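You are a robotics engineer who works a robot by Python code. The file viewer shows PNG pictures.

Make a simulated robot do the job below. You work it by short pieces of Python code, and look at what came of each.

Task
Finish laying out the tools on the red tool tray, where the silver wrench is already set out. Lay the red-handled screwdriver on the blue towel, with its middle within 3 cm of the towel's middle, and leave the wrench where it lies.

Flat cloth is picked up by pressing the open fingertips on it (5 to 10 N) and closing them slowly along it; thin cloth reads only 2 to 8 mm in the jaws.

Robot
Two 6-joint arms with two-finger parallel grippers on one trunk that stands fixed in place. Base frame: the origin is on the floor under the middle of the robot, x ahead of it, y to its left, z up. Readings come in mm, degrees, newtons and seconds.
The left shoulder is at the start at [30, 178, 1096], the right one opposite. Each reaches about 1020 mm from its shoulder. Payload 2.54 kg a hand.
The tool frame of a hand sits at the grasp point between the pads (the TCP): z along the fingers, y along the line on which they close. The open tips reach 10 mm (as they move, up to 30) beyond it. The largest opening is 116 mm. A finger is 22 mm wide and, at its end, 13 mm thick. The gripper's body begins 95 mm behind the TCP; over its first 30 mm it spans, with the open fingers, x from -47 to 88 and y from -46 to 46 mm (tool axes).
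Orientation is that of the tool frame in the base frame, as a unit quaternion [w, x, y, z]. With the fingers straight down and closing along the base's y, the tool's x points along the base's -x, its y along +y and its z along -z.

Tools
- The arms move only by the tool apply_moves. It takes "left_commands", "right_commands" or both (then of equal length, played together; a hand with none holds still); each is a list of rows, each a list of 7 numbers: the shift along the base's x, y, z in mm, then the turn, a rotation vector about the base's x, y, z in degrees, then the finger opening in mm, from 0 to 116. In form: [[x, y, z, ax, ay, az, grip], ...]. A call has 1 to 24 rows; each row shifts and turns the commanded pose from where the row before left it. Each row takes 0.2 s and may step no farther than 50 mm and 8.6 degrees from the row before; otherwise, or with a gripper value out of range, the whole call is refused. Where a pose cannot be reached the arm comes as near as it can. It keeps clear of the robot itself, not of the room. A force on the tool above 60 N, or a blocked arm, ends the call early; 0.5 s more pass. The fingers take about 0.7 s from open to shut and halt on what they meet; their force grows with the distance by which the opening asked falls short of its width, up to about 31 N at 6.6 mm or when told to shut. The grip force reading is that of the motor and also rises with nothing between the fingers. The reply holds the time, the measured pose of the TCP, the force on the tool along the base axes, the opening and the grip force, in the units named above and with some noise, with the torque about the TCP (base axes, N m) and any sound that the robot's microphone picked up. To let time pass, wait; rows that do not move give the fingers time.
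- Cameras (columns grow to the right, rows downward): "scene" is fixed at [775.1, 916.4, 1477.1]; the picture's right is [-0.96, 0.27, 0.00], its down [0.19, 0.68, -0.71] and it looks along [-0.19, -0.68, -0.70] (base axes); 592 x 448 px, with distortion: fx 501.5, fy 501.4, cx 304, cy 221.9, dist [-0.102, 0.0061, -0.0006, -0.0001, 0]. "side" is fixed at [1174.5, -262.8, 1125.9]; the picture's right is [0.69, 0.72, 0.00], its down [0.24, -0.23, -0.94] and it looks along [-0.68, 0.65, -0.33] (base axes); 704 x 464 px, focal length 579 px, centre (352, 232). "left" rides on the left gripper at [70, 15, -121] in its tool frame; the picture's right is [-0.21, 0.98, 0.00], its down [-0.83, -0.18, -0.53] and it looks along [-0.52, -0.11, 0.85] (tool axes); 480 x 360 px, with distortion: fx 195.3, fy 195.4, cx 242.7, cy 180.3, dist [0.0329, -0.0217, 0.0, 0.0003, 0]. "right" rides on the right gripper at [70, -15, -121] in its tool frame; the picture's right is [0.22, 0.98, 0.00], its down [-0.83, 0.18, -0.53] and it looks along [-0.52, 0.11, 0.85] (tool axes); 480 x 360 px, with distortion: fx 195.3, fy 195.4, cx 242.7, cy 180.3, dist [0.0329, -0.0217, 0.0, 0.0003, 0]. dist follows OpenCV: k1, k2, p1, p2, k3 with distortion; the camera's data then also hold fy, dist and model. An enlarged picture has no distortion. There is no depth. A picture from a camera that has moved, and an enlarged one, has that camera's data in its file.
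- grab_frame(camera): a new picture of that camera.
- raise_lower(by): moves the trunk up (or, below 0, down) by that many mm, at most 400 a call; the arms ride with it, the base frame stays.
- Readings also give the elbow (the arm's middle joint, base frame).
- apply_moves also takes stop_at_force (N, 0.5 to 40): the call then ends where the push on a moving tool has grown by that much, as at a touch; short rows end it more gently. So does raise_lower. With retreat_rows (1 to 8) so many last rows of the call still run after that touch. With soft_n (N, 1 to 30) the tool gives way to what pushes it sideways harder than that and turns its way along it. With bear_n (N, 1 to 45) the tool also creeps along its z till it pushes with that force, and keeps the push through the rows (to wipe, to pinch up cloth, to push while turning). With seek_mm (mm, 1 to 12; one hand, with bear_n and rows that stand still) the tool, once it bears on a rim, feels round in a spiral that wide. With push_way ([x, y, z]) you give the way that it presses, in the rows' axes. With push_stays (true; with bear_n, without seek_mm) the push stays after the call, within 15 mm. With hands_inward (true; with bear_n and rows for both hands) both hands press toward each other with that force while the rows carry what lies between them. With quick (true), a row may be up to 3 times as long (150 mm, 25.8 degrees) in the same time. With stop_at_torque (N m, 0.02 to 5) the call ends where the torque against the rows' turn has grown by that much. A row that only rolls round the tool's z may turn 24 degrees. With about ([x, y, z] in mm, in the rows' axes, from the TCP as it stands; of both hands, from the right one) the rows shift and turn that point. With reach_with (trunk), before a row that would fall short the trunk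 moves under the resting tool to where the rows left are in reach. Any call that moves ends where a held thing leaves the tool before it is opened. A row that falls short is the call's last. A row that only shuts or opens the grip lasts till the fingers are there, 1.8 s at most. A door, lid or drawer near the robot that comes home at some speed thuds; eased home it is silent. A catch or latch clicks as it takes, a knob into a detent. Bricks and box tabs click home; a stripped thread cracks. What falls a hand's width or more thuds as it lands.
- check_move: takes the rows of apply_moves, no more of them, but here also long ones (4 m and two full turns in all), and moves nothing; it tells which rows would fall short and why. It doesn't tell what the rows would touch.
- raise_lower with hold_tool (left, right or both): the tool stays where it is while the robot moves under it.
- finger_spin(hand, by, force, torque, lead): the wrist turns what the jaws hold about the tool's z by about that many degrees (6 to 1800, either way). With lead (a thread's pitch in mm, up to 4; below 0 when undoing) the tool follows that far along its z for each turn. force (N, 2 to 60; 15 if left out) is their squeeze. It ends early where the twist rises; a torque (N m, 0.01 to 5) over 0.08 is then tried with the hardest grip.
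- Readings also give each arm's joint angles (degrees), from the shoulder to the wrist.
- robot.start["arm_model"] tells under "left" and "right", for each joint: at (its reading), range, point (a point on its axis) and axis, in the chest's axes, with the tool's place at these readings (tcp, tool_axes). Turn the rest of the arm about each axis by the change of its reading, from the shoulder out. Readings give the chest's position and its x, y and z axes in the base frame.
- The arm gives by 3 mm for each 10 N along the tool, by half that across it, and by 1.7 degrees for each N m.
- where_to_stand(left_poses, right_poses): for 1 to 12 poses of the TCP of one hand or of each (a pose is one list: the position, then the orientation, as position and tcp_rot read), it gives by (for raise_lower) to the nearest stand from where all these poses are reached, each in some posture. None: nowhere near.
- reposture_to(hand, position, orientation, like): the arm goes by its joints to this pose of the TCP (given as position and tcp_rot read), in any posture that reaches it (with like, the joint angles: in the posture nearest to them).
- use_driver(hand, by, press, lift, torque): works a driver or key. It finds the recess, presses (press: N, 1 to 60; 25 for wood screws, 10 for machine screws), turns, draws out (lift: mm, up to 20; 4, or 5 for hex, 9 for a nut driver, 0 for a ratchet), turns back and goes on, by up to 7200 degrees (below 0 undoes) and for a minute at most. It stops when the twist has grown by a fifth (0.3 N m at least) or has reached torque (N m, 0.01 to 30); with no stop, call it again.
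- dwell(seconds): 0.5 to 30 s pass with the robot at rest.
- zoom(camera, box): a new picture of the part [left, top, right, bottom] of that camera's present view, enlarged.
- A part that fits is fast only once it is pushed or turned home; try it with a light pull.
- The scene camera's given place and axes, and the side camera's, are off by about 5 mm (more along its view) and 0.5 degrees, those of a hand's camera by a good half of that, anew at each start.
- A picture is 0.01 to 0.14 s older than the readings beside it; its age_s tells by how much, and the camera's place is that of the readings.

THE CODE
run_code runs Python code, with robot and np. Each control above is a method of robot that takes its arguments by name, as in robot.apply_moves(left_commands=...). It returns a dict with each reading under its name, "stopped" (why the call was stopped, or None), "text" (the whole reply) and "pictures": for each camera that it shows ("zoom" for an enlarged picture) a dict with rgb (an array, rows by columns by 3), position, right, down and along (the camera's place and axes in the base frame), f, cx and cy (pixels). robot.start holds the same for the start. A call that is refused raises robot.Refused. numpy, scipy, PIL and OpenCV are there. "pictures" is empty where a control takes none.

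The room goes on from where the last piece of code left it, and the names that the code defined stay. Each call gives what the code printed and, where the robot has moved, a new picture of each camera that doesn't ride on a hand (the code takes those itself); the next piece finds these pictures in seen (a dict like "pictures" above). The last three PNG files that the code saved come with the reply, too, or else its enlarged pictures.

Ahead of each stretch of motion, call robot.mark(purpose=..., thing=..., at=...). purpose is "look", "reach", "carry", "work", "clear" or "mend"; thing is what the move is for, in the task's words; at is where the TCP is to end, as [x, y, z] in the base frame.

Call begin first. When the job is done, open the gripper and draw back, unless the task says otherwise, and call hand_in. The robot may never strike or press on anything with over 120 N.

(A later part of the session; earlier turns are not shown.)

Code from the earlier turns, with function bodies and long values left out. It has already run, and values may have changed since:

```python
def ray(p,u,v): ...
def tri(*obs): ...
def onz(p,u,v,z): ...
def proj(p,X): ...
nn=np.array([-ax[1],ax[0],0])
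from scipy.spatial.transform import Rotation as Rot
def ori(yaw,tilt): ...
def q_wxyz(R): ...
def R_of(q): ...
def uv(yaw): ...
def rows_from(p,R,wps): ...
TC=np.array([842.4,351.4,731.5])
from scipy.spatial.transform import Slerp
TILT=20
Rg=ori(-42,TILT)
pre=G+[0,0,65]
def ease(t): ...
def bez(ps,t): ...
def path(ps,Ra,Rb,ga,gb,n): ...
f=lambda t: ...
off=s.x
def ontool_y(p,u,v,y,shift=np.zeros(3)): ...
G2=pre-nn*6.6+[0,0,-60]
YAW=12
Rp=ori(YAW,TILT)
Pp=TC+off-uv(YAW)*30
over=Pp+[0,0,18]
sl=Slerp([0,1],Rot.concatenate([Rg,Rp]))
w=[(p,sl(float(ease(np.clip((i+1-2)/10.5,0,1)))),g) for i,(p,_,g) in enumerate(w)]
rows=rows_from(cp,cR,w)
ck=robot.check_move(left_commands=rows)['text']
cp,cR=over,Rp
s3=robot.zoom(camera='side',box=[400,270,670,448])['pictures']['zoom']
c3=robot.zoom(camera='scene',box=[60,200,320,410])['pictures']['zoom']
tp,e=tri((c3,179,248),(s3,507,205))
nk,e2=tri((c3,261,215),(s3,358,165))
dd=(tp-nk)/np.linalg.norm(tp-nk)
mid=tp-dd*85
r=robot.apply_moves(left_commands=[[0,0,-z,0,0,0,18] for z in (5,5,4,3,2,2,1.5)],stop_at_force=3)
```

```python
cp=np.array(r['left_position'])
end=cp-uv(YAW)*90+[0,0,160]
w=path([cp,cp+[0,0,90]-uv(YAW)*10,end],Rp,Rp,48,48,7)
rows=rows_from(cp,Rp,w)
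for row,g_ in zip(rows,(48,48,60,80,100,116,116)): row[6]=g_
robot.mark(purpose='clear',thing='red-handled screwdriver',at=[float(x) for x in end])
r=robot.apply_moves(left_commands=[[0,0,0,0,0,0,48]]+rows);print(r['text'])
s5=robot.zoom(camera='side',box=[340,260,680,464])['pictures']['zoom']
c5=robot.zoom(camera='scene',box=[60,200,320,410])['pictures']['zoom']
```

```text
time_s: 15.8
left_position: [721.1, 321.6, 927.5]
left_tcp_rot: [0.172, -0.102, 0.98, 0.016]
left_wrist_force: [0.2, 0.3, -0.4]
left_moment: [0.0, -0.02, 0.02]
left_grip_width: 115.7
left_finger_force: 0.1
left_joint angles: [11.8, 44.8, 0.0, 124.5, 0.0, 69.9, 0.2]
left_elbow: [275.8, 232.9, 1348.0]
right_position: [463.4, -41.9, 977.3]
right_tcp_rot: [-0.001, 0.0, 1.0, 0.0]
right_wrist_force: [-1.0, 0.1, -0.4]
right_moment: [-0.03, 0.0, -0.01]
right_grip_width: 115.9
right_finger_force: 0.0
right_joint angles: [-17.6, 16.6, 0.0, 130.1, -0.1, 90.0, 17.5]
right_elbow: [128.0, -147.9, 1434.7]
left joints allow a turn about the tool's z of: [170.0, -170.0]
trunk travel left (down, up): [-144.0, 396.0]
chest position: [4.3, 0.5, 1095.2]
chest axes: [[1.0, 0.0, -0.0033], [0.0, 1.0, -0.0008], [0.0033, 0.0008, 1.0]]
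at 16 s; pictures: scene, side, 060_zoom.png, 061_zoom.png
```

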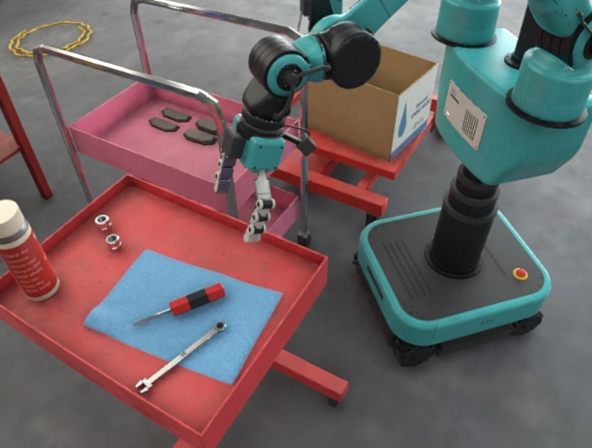

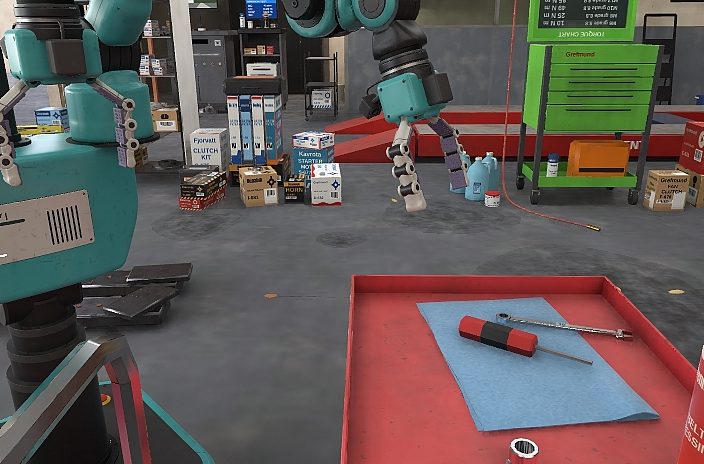

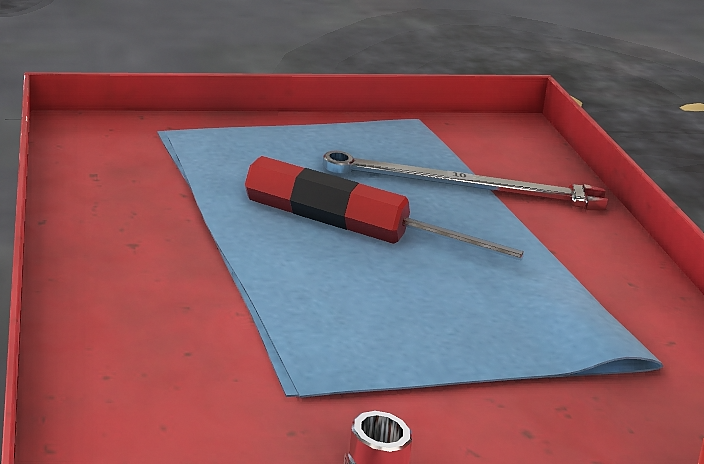

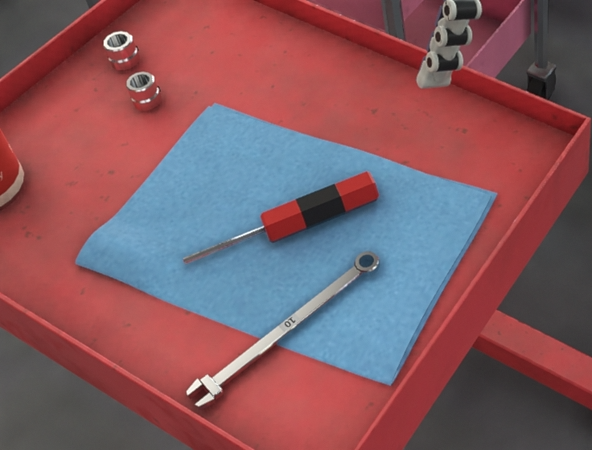

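```python
tp,e=tri((c5,184,261),(s5,521,254));nk,e2=tri((c5,265,228),(s5,406,221))
dd=(tp-nk)/np.linalg.norm(tp-nk);mid=tp-dd*85;print(tp,nk,e,e2,'mid',mid,mid-TC,np.linalg.norm((mid-TC)[:2]))
```

```text
[931.6 371.  744.9] [864.5 356.5 745. ] [1.8, 1.8] [2.7, 2.7] mid [848.5 353.  745. ] [ 6.1  1.6 13.5] 6.3056908668652865
at 16 s; pictures: none, as the robot has not moved
```

Request:
hand_in()

```text
Handed in.
```

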